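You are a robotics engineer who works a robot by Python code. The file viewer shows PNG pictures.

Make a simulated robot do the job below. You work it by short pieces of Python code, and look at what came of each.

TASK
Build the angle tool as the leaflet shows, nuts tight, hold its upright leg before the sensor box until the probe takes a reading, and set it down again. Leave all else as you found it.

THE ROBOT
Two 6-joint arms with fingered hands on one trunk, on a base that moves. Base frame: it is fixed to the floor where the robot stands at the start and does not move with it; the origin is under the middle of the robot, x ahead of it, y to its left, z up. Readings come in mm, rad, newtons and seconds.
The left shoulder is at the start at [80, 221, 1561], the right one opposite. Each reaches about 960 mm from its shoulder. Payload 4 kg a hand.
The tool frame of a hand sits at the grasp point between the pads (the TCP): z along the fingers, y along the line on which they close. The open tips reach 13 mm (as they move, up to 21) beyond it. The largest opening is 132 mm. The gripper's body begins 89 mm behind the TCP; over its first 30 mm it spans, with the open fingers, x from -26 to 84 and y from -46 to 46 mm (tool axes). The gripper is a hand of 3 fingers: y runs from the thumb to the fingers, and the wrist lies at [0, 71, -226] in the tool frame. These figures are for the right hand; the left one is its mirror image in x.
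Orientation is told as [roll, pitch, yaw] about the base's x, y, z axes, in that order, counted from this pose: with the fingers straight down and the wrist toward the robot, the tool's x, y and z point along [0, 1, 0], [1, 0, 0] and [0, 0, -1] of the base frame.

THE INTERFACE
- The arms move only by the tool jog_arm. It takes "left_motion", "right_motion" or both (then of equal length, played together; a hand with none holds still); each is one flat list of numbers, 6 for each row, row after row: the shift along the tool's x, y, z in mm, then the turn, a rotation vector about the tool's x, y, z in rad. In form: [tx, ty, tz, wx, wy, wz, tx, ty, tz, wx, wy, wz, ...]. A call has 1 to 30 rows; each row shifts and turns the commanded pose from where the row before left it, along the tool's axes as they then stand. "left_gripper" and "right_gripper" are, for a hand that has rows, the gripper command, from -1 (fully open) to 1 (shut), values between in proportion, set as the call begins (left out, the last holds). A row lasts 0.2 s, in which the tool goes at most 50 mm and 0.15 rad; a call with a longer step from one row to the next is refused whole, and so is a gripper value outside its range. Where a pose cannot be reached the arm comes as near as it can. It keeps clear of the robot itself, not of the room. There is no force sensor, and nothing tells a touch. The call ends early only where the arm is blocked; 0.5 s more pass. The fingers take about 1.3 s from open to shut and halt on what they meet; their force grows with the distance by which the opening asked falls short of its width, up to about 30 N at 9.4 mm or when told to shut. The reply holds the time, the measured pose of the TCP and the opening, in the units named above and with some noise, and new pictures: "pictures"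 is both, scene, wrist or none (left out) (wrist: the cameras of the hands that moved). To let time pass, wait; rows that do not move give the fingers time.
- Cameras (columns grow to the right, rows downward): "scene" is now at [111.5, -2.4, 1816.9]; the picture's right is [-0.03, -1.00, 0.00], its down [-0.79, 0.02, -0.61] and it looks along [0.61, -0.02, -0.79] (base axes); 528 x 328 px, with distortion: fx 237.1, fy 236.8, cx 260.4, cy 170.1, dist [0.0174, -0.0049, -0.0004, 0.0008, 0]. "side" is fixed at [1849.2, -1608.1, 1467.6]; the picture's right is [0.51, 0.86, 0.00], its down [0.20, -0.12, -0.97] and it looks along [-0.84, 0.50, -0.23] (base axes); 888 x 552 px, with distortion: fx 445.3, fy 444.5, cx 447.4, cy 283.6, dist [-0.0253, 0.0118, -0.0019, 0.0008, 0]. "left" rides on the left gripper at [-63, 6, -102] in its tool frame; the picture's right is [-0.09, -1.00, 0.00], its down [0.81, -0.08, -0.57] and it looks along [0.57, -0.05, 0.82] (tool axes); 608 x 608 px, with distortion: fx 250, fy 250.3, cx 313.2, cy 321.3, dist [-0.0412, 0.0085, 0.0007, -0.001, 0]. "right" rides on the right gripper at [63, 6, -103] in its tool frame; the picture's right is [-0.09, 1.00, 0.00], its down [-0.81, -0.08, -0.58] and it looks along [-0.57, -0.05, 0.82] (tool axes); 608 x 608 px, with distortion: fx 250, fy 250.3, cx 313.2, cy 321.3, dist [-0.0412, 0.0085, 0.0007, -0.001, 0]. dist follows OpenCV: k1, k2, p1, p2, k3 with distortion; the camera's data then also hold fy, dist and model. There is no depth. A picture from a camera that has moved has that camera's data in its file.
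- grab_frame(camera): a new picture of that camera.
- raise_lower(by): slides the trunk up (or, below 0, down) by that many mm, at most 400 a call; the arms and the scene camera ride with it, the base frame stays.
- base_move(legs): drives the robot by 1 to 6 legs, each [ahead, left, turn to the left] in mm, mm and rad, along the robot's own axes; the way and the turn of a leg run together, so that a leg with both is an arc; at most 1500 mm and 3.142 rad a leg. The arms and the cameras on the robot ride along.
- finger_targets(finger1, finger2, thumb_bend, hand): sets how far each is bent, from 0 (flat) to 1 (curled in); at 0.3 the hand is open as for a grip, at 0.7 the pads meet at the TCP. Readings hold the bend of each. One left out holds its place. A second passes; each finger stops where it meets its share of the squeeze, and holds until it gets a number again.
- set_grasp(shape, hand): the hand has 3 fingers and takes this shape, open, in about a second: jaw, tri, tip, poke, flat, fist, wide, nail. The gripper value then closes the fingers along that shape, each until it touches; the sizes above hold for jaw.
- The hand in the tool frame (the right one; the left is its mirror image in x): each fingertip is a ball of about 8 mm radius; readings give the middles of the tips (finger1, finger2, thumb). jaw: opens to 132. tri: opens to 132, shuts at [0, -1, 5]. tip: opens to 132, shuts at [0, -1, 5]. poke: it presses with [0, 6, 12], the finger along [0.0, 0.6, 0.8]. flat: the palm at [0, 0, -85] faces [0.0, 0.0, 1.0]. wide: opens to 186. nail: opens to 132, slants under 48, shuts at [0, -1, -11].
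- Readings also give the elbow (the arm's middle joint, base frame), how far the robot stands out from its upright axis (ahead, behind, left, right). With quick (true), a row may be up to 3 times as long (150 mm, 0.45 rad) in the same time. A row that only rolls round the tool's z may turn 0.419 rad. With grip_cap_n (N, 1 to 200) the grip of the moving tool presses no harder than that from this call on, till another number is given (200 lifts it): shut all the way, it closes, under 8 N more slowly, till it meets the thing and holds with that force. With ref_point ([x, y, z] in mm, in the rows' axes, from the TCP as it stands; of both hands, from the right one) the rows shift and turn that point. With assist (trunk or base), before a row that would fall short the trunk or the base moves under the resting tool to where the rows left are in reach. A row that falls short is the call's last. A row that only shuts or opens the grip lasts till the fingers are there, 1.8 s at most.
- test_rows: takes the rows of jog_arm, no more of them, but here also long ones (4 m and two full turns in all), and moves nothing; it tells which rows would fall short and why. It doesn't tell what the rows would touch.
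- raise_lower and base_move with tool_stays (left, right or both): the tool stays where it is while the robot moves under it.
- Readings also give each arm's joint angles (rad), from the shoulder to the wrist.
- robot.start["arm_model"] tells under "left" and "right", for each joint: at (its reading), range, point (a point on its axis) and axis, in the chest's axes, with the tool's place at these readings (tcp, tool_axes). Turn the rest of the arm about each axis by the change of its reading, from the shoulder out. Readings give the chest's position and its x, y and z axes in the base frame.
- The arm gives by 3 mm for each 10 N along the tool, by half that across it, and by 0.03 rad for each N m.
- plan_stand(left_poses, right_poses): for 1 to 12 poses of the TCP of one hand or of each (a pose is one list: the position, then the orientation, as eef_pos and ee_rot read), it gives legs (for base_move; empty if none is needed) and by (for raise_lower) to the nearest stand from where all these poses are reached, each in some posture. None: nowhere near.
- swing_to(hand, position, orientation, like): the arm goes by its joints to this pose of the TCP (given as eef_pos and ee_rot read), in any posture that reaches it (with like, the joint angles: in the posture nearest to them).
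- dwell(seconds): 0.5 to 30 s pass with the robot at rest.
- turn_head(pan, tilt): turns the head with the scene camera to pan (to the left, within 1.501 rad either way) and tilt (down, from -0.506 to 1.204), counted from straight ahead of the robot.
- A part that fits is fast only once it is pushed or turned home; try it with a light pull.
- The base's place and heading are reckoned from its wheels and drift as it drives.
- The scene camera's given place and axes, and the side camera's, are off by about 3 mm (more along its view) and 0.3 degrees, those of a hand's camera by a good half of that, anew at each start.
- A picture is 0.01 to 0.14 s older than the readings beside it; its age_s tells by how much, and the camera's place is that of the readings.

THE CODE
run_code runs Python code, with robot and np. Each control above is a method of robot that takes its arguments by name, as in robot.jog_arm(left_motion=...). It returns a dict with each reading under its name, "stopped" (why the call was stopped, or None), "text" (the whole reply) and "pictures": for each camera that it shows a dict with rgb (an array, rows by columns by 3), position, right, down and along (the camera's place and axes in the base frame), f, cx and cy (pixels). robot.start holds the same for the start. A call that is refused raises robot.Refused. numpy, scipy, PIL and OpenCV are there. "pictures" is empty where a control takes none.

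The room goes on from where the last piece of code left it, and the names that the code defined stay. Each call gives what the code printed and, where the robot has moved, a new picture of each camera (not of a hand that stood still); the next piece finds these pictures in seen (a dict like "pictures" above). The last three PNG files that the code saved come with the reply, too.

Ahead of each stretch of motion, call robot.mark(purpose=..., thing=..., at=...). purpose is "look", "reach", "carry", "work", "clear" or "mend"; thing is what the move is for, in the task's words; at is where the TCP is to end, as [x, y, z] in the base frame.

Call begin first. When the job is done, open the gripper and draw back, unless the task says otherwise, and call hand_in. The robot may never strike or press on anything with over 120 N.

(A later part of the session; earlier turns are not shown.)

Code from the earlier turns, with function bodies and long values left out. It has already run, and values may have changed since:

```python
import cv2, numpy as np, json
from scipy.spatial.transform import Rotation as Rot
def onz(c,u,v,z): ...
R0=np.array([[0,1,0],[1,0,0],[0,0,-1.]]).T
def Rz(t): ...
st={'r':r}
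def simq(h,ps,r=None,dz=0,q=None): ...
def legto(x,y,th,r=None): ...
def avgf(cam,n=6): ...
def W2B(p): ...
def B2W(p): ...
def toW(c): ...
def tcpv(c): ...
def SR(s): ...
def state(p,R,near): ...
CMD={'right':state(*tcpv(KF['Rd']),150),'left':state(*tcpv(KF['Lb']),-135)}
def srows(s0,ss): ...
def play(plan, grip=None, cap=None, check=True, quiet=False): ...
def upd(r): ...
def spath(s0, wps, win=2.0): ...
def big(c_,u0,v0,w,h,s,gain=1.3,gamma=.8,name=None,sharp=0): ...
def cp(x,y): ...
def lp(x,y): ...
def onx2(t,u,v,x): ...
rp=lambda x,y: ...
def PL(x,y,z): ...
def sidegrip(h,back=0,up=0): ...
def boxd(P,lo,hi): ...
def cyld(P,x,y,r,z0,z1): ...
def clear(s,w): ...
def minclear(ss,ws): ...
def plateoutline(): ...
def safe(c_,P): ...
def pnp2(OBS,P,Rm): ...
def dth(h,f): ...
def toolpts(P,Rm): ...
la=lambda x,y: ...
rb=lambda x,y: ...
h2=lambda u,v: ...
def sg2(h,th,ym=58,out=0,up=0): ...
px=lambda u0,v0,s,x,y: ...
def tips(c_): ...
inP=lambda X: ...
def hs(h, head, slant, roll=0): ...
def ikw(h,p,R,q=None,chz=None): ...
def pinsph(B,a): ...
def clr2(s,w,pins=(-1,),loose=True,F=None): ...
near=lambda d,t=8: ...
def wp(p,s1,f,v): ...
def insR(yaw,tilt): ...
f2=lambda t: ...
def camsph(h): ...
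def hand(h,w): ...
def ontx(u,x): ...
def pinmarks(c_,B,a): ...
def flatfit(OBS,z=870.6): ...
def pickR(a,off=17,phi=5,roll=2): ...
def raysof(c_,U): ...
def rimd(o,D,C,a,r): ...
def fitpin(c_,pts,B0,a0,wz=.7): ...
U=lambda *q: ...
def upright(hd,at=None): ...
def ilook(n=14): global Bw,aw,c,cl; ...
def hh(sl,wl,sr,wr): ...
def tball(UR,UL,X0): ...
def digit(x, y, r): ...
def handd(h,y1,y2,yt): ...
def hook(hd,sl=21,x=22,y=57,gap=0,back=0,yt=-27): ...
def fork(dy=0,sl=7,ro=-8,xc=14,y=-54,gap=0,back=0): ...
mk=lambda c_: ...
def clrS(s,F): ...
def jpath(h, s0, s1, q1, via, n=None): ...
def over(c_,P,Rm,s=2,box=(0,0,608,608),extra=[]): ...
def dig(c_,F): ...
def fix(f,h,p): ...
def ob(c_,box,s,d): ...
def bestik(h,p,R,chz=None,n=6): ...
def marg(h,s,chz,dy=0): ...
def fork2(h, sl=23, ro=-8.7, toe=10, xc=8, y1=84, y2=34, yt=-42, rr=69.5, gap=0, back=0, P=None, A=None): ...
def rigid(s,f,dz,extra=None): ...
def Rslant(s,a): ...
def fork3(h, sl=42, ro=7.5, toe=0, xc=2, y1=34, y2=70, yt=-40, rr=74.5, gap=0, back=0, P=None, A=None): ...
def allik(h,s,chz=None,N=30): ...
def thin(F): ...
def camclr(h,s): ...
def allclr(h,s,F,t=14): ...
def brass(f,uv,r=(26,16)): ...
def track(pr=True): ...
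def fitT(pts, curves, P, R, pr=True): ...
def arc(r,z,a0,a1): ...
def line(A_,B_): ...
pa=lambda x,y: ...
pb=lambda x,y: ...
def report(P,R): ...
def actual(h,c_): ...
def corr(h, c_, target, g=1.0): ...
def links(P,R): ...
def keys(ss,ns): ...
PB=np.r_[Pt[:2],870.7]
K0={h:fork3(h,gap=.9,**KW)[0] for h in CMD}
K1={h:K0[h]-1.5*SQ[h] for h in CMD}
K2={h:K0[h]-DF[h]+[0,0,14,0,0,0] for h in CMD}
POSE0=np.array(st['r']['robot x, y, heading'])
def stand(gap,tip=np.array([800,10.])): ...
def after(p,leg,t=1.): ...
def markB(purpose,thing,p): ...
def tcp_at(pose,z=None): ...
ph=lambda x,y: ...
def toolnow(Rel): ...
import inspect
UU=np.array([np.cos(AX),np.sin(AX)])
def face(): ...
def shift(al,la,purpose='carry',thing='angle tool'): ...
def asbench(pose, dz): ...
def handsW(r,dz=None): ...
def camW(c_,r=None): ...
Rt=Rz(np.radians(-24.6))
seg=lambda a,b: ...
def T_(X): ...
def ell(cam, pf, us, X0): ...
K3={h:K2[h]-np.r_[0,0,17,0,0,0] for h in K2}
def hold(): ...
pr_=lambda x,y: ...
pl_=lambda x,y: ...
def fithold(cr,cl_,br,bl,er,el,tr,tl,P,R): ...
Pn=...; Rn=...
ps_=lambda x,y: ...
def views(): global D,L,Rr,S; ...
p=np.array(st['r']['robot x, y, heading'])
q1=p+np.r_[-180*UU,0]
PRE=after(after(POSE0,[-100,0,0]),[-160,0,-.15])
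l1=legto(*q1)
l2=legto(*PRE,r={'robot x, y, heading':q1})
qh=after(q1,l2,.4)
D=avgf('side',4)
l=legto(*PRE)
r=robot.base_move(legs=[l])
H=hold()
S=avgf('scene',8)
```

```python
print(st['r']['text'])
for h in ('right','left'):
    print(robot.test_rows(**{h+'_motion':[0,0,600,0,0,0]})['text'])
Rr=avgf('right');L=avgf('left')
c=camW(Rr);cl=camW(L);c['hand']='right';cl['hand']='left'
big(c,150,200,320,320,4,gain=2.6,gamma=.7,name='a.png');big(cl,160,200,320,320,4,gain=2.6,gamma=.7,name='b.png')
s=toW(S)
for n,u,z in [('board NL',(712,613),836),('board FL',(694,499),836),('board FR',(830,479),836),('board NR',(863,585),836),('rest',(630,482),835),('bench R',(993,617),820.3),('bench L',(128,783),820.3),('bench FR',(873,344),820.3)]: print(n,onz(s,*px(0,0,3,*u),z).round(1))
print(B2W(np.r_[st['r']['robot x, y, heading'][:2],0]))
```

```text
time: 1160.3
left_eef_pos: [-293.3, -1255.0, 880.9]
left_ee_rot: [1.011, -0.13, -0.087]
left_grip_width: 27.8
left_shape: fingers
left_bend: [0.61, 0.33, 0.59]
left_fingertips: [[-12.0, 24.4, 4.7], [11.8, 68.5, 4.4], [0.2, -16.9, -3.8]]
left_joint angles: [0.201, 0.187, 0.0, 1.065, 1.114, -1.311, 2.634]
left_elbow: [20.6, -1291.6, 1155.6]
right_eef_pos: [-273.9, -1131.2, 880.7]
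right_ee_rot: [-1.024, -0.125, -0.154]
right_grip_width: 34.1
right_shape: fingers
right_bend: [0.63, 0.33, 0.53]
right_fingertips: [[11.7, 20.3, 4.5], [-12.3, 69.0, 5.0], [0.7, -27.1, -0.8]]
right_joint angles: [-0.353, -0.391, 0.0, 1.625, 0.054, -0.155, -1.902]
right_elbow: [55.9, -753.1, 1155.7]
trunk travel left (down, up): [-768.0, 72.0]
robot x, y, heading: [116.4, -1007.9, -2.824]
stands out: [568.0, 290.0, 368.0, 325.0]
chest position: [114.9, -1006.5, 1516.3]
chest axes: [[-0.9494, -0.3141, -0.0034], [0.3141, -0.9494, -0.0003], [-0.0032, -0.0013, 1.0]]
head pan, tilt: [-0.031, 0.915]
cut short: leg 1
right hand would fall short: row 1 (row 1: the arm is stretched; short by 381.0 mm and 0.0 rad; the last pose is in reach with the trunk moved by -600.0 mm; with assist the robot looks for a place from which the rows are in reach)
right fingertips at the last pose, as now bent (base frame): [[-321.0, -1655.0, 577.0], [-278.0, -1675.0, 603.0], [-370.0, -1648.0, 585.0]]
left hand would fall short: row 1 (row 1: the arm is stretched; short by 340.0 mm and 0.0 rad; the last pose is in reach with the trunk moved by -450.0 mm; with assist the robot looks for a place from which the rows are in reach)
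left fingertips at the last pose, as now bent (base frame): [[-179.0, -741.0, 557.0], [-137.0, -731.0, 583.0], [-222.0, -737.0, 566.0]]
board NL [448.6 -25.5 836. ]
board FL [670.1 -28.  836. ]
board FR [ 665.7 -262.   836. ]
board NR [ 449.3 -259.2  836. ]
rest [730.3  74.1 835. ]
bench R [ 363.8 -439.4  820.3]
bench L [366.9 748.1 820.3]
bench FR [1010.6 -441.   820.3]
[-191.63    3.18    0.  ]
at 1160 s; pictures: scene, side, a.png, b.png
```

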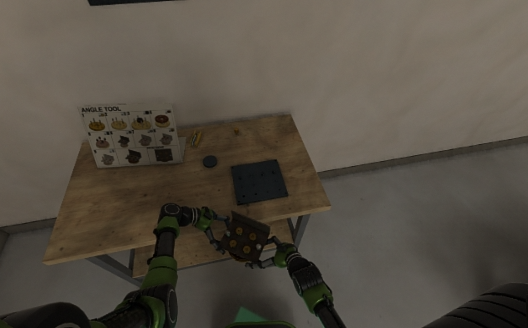

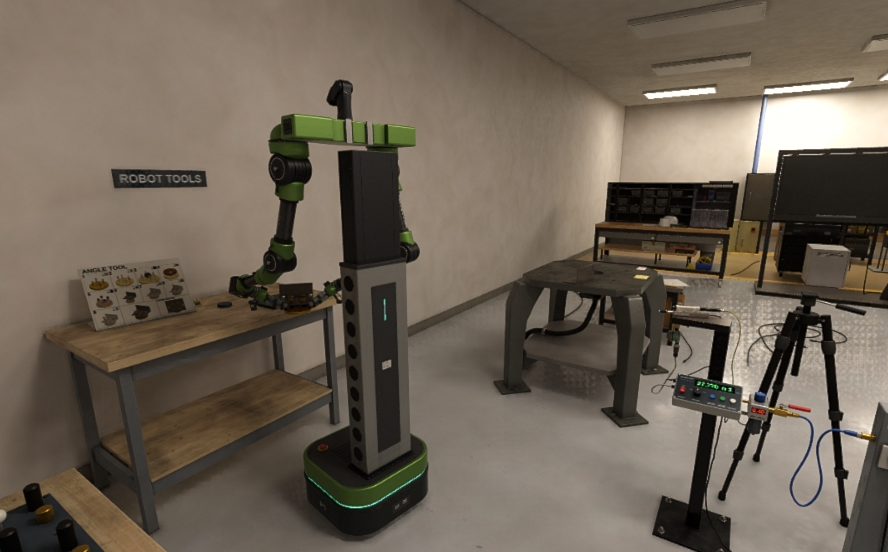

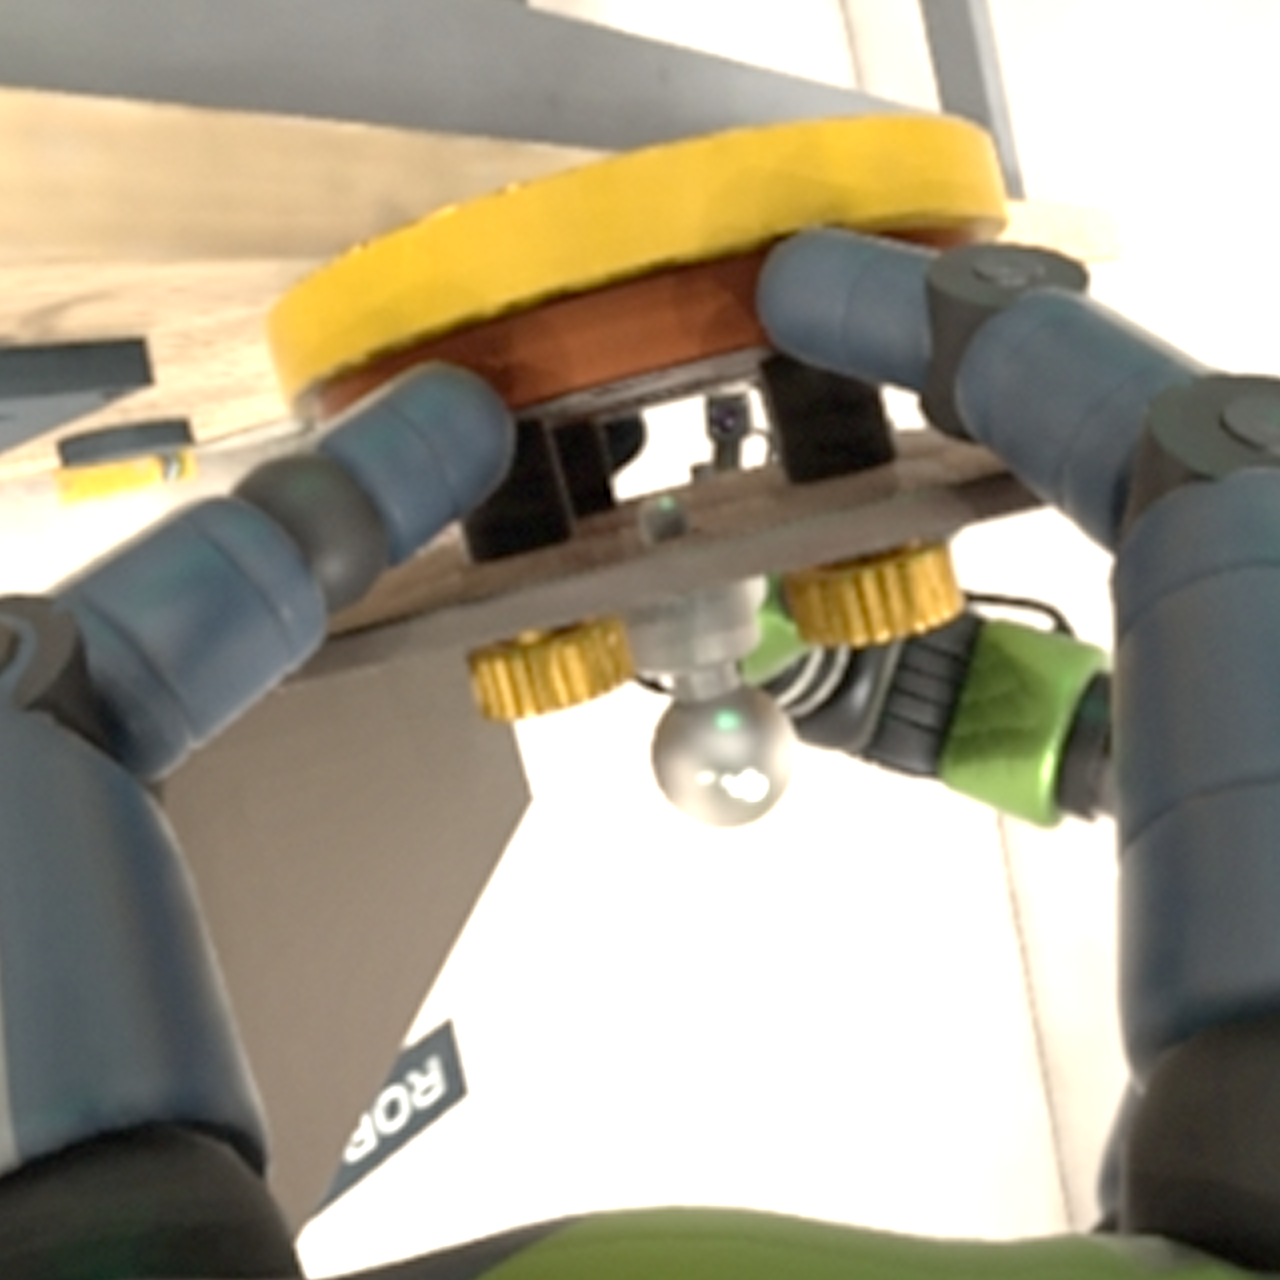

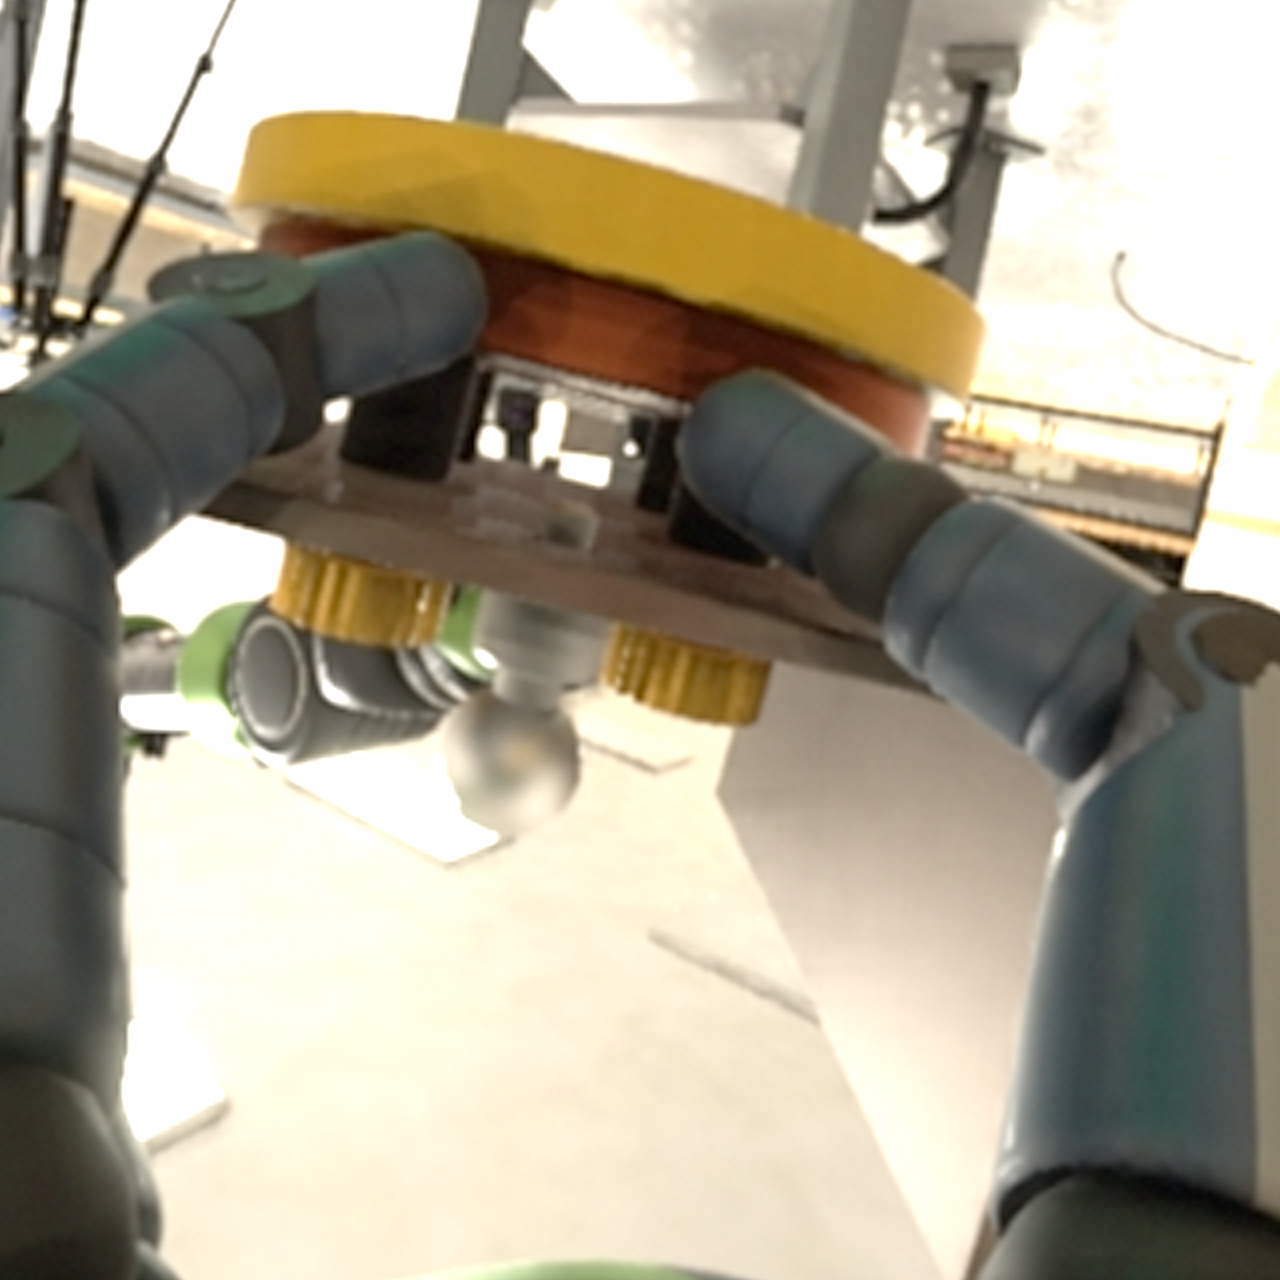

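```python
import re,json
def cmdpose(h):
    r=st['r'];tips=np.array(r[h+'_fingertips']);A=[];B=[]
    for d in ([0,0,0],[100,0,0],[-100,0,0],[0,100,0],[0,-100,0],[0,0,100],[0,0,-100]):
        tx=robot.test_rows(**{h+'_motion':[*d,0,0,0]})['text'];m=re.search(r'\(base frame\): (\[\[.*\]\])',tx);B+=json.loads(m.group(1));A+=list(tips+d)
    A=np.array(A);B=np.array(B);R=Rot.align_vectors(B-B.mean(0),A-A.mean(0))[0].as_matrix();p=B.mean(0)-R@A.mean(0)
    fp,Rm=asbench(np.array(r['robot x, y, heading']),r['chest position'][2]-1484.8)
    return state(fp(p),Rm@R,K2[h][3]),np.abs(A@R.T+p-B).max()
CP={}
for h in ('right','left'):
    CP[h],e=cmdpose(h);print(h,'cmd',CP[h],e.round(1),'\n   K3 ',K3[h],'\n   meas',H[h])
```

```text
right cmd [496.09  -4.45 857.5  159.7   57.33 -20.96] 1.1 
   K3  [502.63  -3.53 859.45 159.61  57.42 -20.96] 
   meas [481.94  -6.66 849.2  159.43  56.86 -19.34]
left cmd [529.09  92.65 848.81 173.48 -55.32  23.23] 0.9 
   K3  [534.97  94.51 849.55 173.58 -55.32  23.41] 
   meas [539.14 104.83 849.4  173.2  -54.98  23.43]
at 1160 s; pictures: scene, side
```

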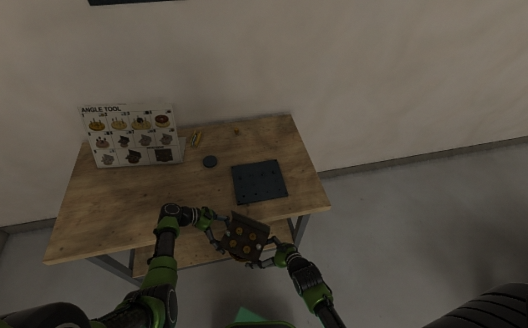

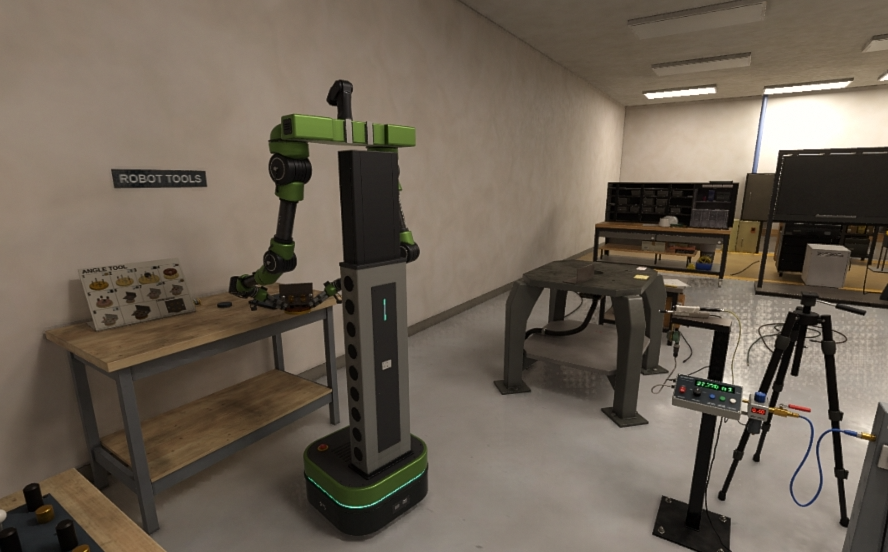

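```python
OFF=np.array([3.,29.,0])
goal=np.r_[W2B(np.array([68,45,0])+OFF)[:2],POSE0[2]];l=legto(*goal);print(goal,l)
p0=np.array(st['r']['robot x, y, heading']);r=st['r']
for h in ('right','left'):
    p=np.array(r[h+'_eef_pos']);R=Rot.from_euler('xyz',r[h+'_ee_rot']).as_matrix()@R0;F=handd(h,*[t[1] for t in r[h+'_fingertips']]);Q=p+F[:,:3]@R.T;k=(Q[:,2]-F[:,3]).argmin();print(h,'lowest',(Q[k,2]-F[k,3]).round(1),k,len(F),F[k,3])
    for t in (.25,.5,.75,1):
        q=after(p0,l,t);X=np.array([B2W(np.r_[q[:2]+Rz(q[2]-p0[2])[:2,:2]@(x[:2]-p0[:2]),x[2]])-OFF for x in Q])
        on=(X[:,0]+F[:,3]>440)&(X[:,1]-F[:,3]<-48)
        print('  ',t,X[k].round(0),'lowest over board',(X[on,2]-F[on,3]).min().round(1) if on.any() else None)
```

```text
[  -80.77 -1195.29    -2.65] [255.53954434049757, 94.25923779435495, 0.17799999999999994]
right lowest 861.4 63 73 16.0
   0.25 [ 210. -175.  877.] lowest over board None
   0.5 [ 283. -143.  877.] lowest over board None
   0.75 [ 355. -109.  877.] lowest over board 877.1
   1 [425. -71. 877.] lowest over board 861.4
left lowest 862.6 0 73 8.0
   0.25 [325.  45. 871.] lowest over board None
   0.5 [388.  82. 871.] lowest over board None
   0.75 [450. 121. 871.] lowest over board None
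   1 [509. 163. 871.] lowest over board None
at 1160 s; pictures: none, as the robot has not moved
```

```python
goal=np.r_[W2B(np.array([62,58,0])+OFF)[:2],POSE0[2]];l=legto(*goal);print(goal,l)
markB('carry','angle tool',tcp_at(goal))
r=robot.base_move(legs=[l]);upd(r);H=hold()
for h in ('right','left'):
    CP[h],e=cmdpose(h);print(h,'cmd',CP[h],e.round(1))
```

```text
[  -69.3  -1203.86    -2.65] [248.38596662756458, 106.68374795753482, 0.17799999999999994]
right [482.53  -8.2  851.3  158.82  56.84 -19.57] [0.62, 0.33, 0.55] [[11.3, 22.4, 5.7], [-12.3, 69.0, 5.0], [-0.2, -19.6, -4.1]]
left [540.94 103.93 851.3  172.49 -55.11  23.7 ] [0.61, 0.33, 0.59] [[-12.8, 22.6, 5.5], [11.8, 68.5, 4.4], [0.2, -16.9, -3.8]]
dist 126.4 t 1170.5 chest [-68.5, -1198.7, 1513.8] [-65.3, -1198.2, -2.641]
[290.4 368.2 371.3 349.4 249.7 349.8 331.6 368.8] [648. 722. 712. 616.]
[ 1.8  4.3  1.1  1.4 -4.7 -1.3 -4.8  0.8]
right cmd [498.25  -6.21 859.76 159.45  57.32 -21.34] 1.2
left cmd [531.58  91.93 851.72 173.31 -55.21  23.54] 1.4
at 1171 s; pictures: scene, right, left, side
```

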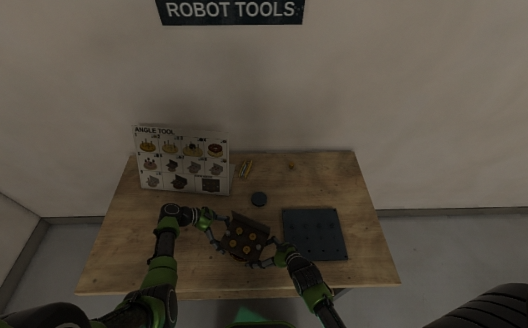

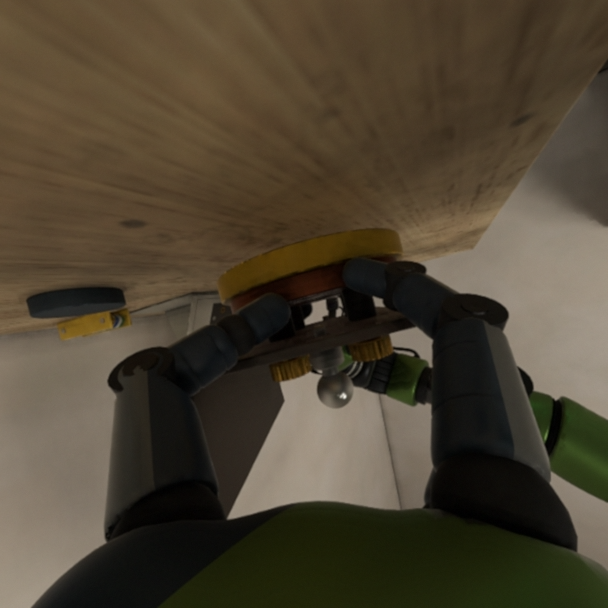

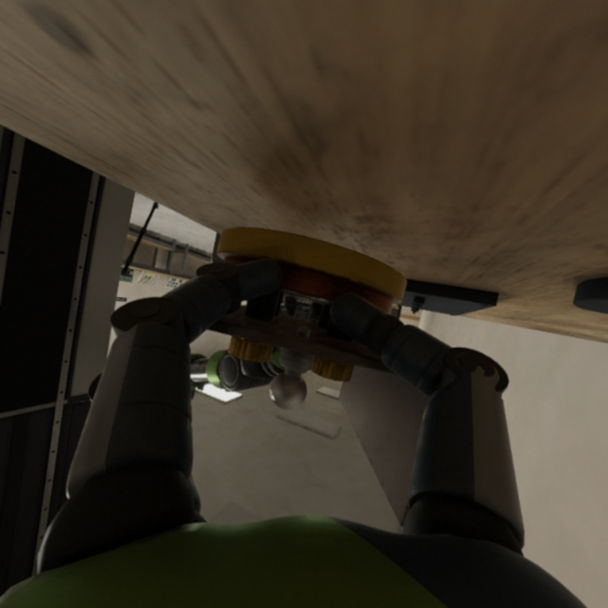

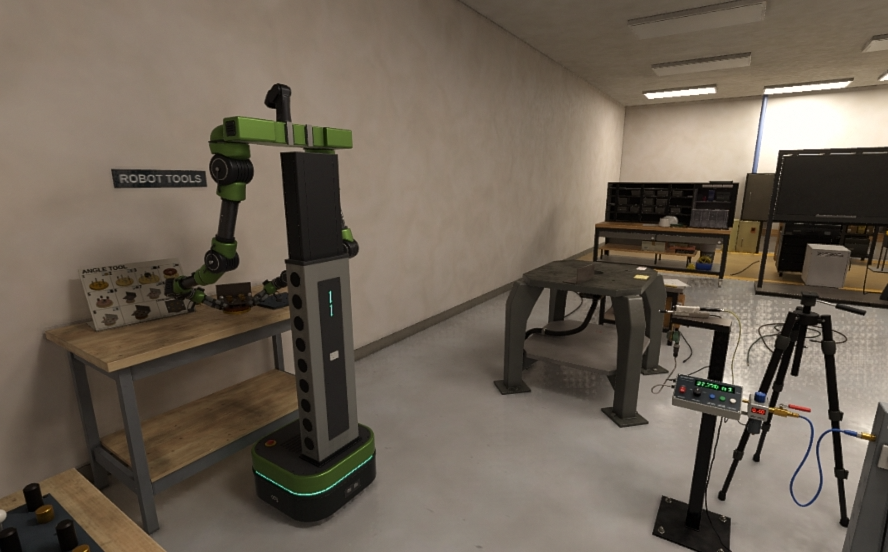

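```python
def camW0(c_,r=None):
    r=r or st['r'];fp,Rm=asbench(np.array(r['robot x, y, heading']),0);c_=dict(c_);c_['position']=fp(c_['position'])
    for k in ('right','down','along'): c_[k]=Rm@c_[k]
    return c_
Rr=avgf('right',10);L=avgf('left',10);S=avgf('scene',10)
c=camW0(Rr);cl=camW0(L);cs=camW0(S);c['hand']='right';cl['hand']='left'
big(c,150,200,320,320,4,gain=2.6,gamma=.7,name='a.png');big(cl,160,200,320,320,4,gain=3.2,gamma=.7,name='b.png');big(S,120,140,260,170,6,gain=1.8,gamma=.8,name='c.png')
```

```text
at 1171 s; pictures: a.png, b.png, c.png
```

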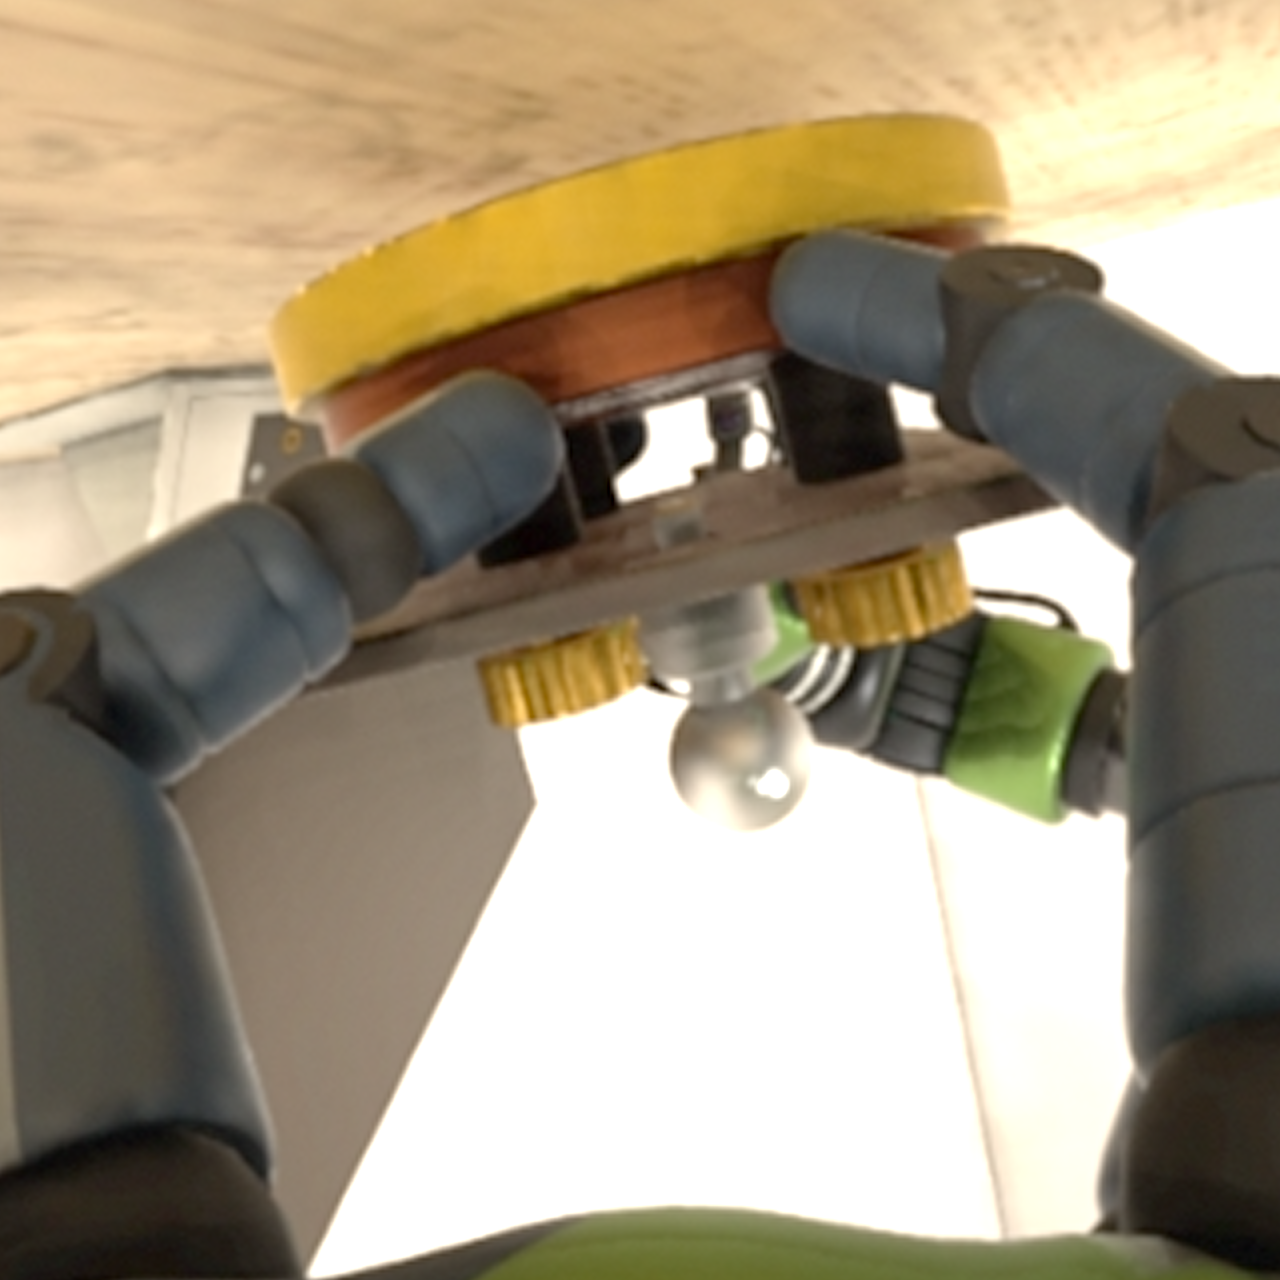

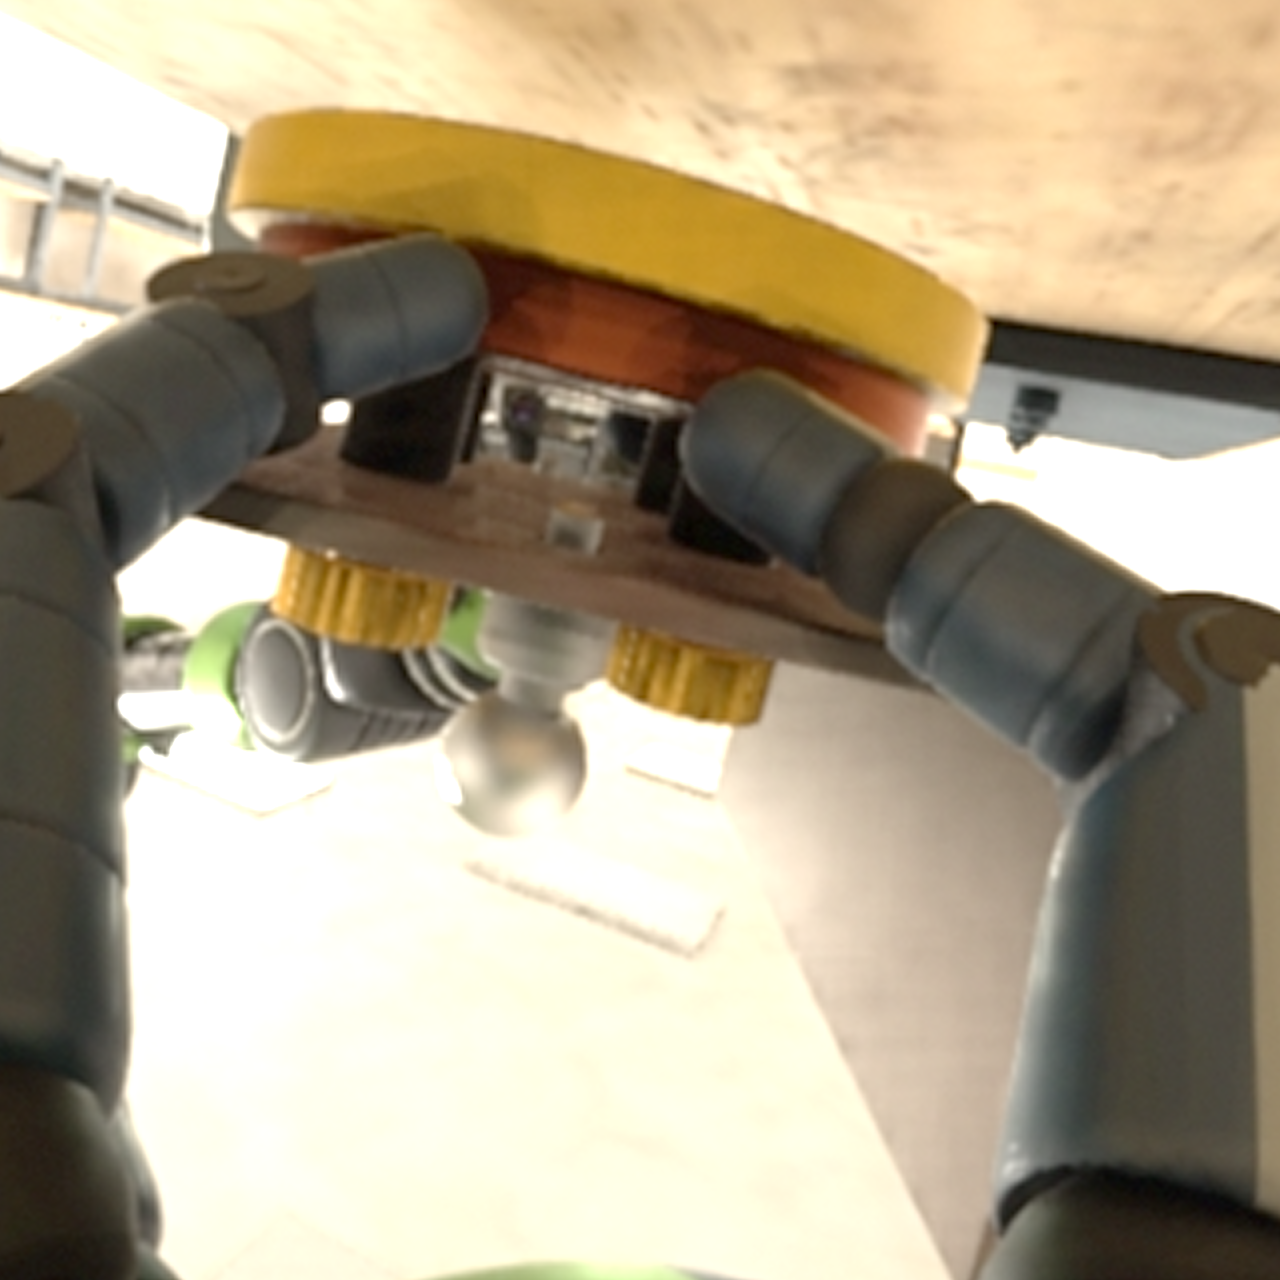

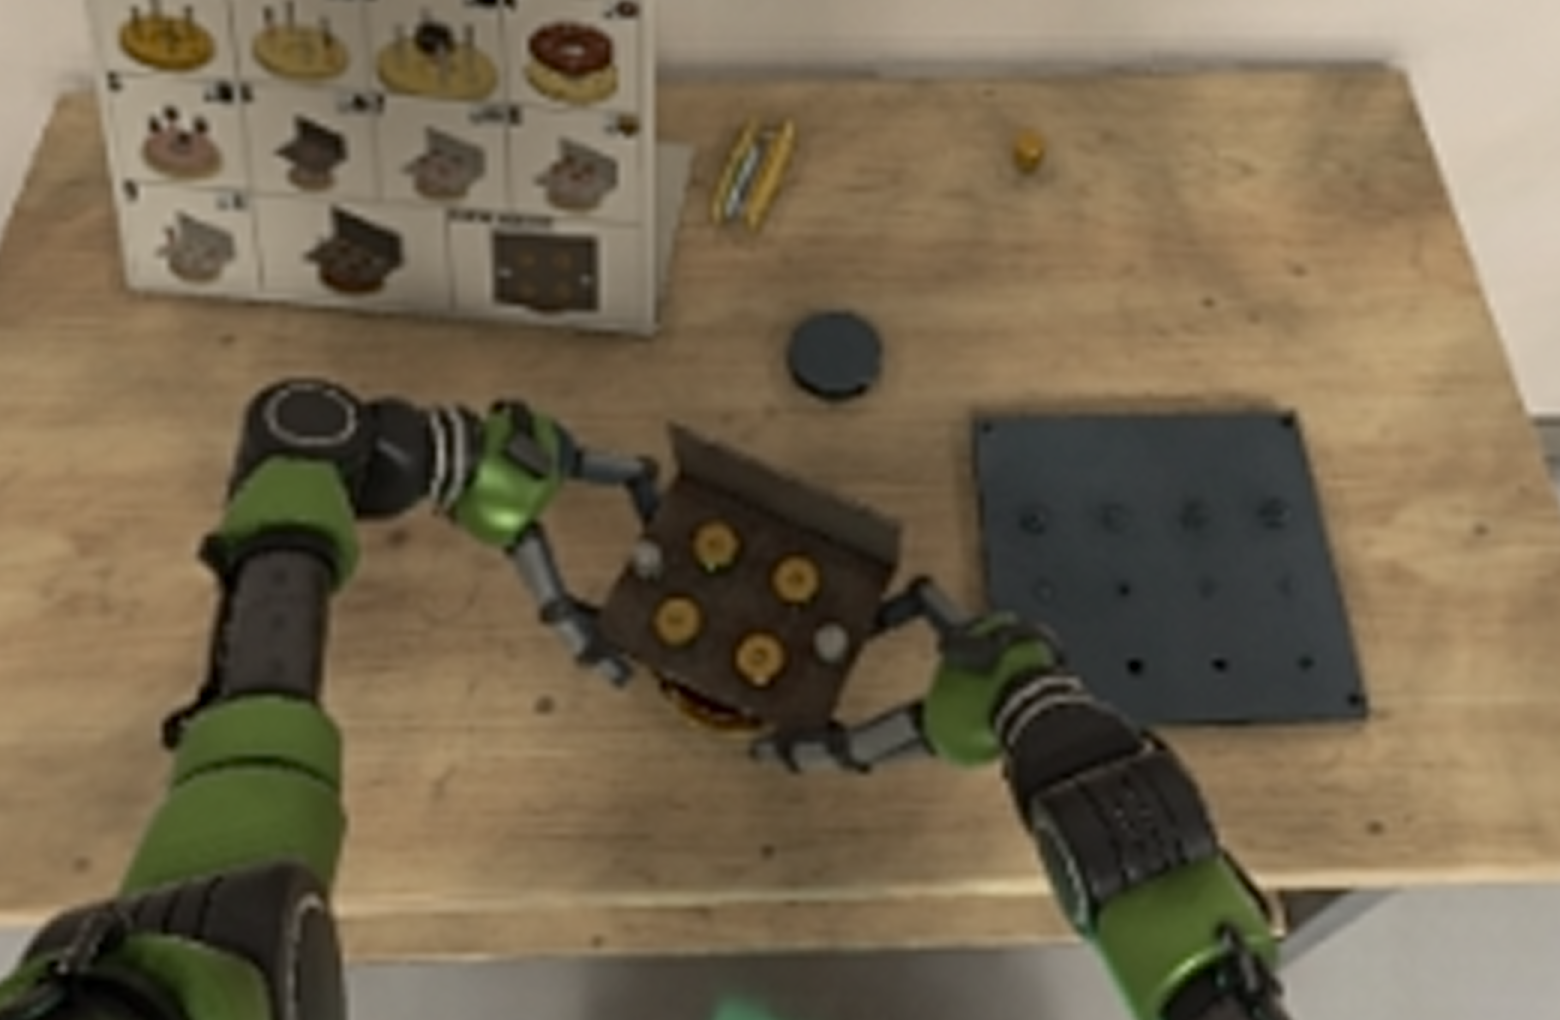

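```python
Pn,Rn=fithold((536,802),(721,796),[(340,264),(450,217),(600,166),(750,129),(900,113)],[(400,113),(550,138),(700,178),(850,236),(940,280)],[(305,694),(640,614),(1060,508)],[(198,515),(600,617),(925,690)],[(310,1275),(423,1038)],[(953,1275),(838,1036)],np.array([512,48,899.]),Rt)
report(Pn,Rn)
H0=handsW(st['r'],0);print(H0);print(tcpv(c)[0],tcpv(cl)[0])
ps_=lambda x,y:px(120,140,6,x,y)
for n,u,z in [('board FL',(972,414),836),('board FR',(1296,412),836),('board NR',(1368,710),836),('board L',(988,600),836),('rest',(835,348),835),('edge',(700,895),820.3),('leaf R',(655,335),820.3),('leaf L',(128,292),820.3)]: print(n,onz(cs,*ps_(*u),z).round(1))
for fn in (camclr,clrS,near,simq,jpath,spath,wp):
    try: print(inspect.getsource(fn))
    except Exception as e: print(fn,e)
```

```text
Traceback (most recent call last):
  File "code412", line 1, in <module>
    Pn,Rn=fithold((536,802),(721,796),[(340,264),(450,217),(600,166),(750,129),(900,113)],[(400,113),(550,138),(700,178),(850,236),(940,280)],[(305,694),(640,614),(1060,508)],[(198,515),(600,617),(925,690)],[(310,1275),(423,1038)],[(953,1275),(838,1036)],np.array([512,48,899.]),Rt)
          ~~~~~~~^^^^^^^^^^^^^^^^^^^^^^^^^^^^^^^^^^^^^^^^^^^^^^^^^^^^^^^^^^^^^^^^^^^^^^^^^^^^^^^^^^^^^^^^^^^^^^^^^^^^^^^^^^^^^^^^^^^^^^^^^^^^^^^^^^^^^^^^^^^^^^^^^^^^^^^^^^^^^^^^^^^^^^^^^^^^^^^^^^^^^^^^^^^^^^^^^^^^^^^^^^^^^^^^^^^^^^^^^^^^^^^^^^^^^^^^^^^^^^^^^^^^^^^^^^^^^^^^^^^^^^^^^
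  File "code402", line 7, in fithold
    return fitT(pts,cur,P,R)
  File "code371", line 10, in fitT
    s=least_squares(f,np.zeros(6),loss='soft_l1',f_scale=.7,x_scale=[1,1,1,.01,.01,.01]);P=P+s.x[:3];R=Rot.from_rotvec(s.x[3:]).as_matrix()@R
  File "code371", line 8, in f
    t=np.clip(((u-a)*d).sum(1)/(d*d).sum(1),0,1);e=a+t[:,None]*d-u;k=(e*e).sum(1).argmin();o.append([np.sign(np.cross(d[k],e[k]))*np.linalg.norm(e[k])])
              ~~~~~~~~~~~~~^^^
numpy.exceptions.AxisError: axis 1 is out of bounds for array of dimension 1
at 1171 s; pictures: none, as the robot has not moved
```

```python
seg=lambda a,b:np.array(a,float)+np.linspace(0,1,12)[:,None]*(np.array(b,float)-np.array(a,float))
Pn,Rn=fithold((536,802),(721,796),[(340,264),(450,217),(600,166),(750,129),(900,113)],[(400,113),(550,138),(700,178),(850,236),(940,280)],[(305,694),(640,614),(1060,508)],[(198,515),(600,617),(925,690)],[(310,1275),(423,1038)],[(953,1275),(838,1036)],np.array([512,48,899.]),Rt)
report(Pn,Rn)
H0=handsW(st['r'],0);print(H0);print(tcpv(c)[0],tcpv(cl)[0])
ps_=lambda x,y:px(120,140,6,x,y)
for n,u,z in [('board FL',(972,414),836),('board FR',(1296,412),836),('board NR',(1368,710),836),('board L',(988,600),836),('rest',(835,348),835),('edge',(700,895),820.3),('leaf R',(655,335),820.3),('leaf L',(128,292),820.3)]: print(n,onz(cs,*ps_(*u),z).round(1))
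```

```text
plate [510.87  49.54 900.87] ypr [-27.07  -2.88   0.89] res [-1.1  1.7 -3.9 -2.5  0.   0.5 -0.1 -0.7 -0.7  0.8  0.3  0.1  0.6 -0.3 -1.2 -0.1  0.2  0.9 -0.8 -0.2 -1.5 -0.7  1.   1.9]
base lowest 847.1 at 195.2 highest 853.9
right tips in tool [[-26.5, -62.6, 841.2], [-68.5, -50.0, 869.5], [17.5, -65.3, 848.3]]
left tips in tool [[-21.8, 62.6, 841.3], [-62.8, 48.6, 870.3], [19.7, 66.1, 850.4]]
{'right': array([482.53,  -8.2 , 880.3 , 158.82,  56.84, -19.57]), 'left': array([540.94, 103.93, 880.3 , 172.49, -55.11,  23.7 ])}
[482.5   -6.63 879.41] [544.48 104.13 883.26]
board FL [ 680.5 -115.1  836. ]
board FR [ 674.2 -353.1  836. ]
board NR [ 459.6 -349.8  836. ]
board L [ 539.9 -113.2  836. ]
rest [740.7 -16.2 835. ]
edge [368.8  77.5 820.3]
leaf R [766.1 123.1 820.3]
leaf L [820.6 541.6 820.3]
at 1171 s; pictures: none, as the robot has not moved
```

```python
Rw=Rz(np.radians(-26.5))
def outp(h,o,up,dx):
    sg=1 if h=='left' else -1;s=K0[h].copy();s[:3]+=Rw@np.array([dx,sg*o,up]);return s
plan={}
for h in ('right','left'):
    CMD[h]=K2[h]+np.r_[0,0,13,0,0,0]
    plan[h]=keys([CMD[h],K2[h]-np.r_[0,0,4,0,0,0],K1[h],K0[h],outp(h,9,1.2,-.5),outp(h,22,4.5,-2),outp(h,48,13,-5)],[3,3,3,2,2,3])
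    print(h,robot.test_rows(**{h+'_motion':srows(CMD[h],plan[h])})['text'])
    F=handd(h,21.5,68.5,-32)
    for s in plan[h][8:]:
        Q=(s[:3]+F[:,:3]@SR(s).T-np.r_[PB[:2],0]-[0,2.7,0])@Rz(np.radians(-27));rr=F[:,3]
        dp=np.linalg.norm(np.maximum(np.abs(Q-[8.8,0,868.45])-[62.4,79.6,2.25],0),axis=1)-rr
        db=np.hypot(np.maximum(np.hypot(Q[:,0],Q[:,1])-64.65,0),np.maximum(Q[:,2]-834.5,0))-rr
        print('   plate f1,f2,th',dp[:21].min().round(1),dp[21:42].min().round(1),dp[42:63].min().round(1),'base',db.min().round(1),'bench',(Q[:,2]-rr-820.3).min().round(1))
```

```text
right every row is in reach
right fingertips at the last pose, as now bent (base frame): [[-406.0, -1338.0, 856.0], [-362.0, -1350.0, 882.0], [-451.0, -1335.0, 865.0]]
   plate f1,f2,th 1.4 2.2 -0.4 base 1.2 bench 13.4
   plate f1,f2,th 3.3 2.4 1.5 base 4.3 bench 14.0
   plate f1,f2,th 5.3 2.6 3.3 base 8.1 bench 14.6
   plate f1,f2,th 8.8 3.4 5.4 base 14.2 bench 16.3
   plate f1,f2,th 11.9 4.4 7.0 base 19.8 bench 17.9
   plate f1,f2,th 15.6 6.7 9.1 base 28.0 bench 20.7
   plate f1,f2,th 21.0 12.5 14.3 base 36.4 bench 23.6
   plate f1,f2,th 28.0 20.1 21.5 base 44.9 bench 26.4
left every row is in reach
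left fingertips at the last pose, as now bent (base frame): [[-395.0, -1562.0, 858.0], [-354.0, -1545.0, 884.0], [-437.0, -1568.0, 866.0]]
   plate f1,f2,th -3.3 5.5 -1.0 base 0.1 bench 13.4
   plate f1,f2,th -1.3 5.8 0.8 base 1.6 bench 14.0
   plate f1,f2,th 0.9 6.0 2.4 base 4.5 bench 14.6
   plate f1,f2,th 3.3 6.9 4.3 base 10.4 bench 16.3
   plate f1,f2,th 7.0 8.0 5.9 base 16.5 bench 17.9
   plate f1,f2,th 11.0 9.8 7.4 base 24.6 bench 20.7
   plate f1,f2,th 15.4 12.1 11.9 base 32.9 bench 23.6
   plate f1,f2,th 21.8 17.0 18.8 base 41.4 bench 26.4
at 1171 s; pictures: scene, side
```

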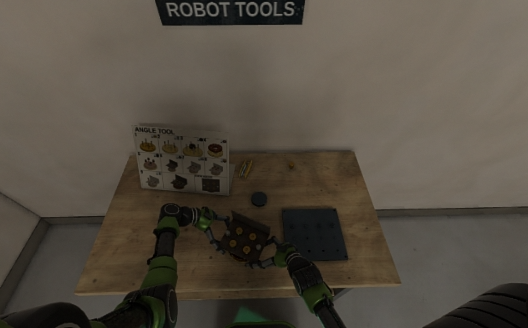

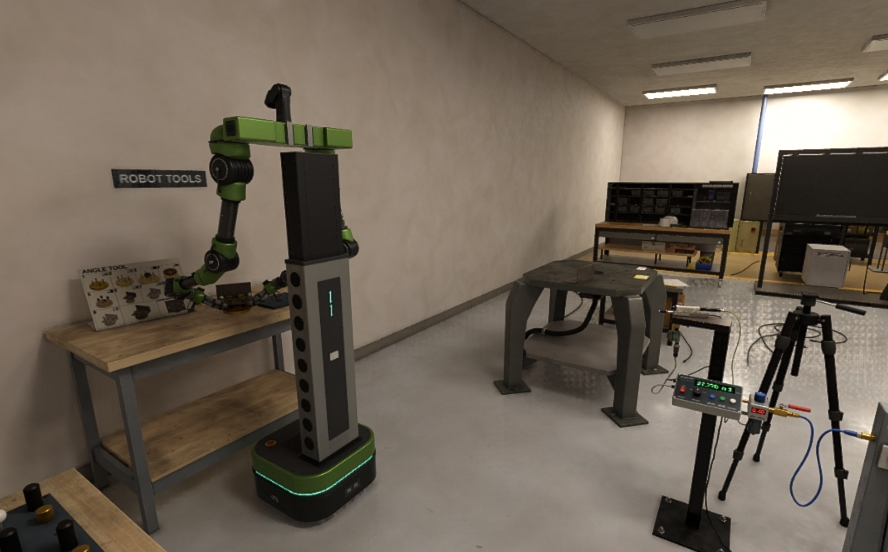

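```python
e=np.array(st['r']['right_eef_pos']);markB('carry','angle tool',e-[0,0,27])
n0=9
r=play({h:plan[h] for h in plan},check=False,quiet=True)
r=st['r'];print(r['time'],handsW(r,0),r['right_fingertips'],r['left_fingertips'])
Rr=avgf('right',4);L=avgf('left',4);S=avgf('scene',4)
big(Rr,150,200,320,320,4,gain=2.4,gamma=.7,name='a.png');big(L,160,200,320,320,4,gain=2.8,gamma=.7,name='b.png');big(S,120,140,260,170,6,gain=1.8,gamma=.8,name='c.png')
```

```text
1174.7 {'right': array([460.76, -53.51, 865.9 , 157.78,  56.39, -20.26]), 'left': array([559.43, 147.85, 866.2 , 174.71, -55.95,  22.68])} [[11.3, 22.4, 5.7], [-12.3, 69.0, 5.0], [-0.7, -17.8, -5.6]] [[-11.3, 21.1, 4.8], [11.8, 68.5, 4.4], [0.1, -9.1, -5.9]]
at 1175 s; pictures: scene, right, left, side, a.png, b.png, c.png
```

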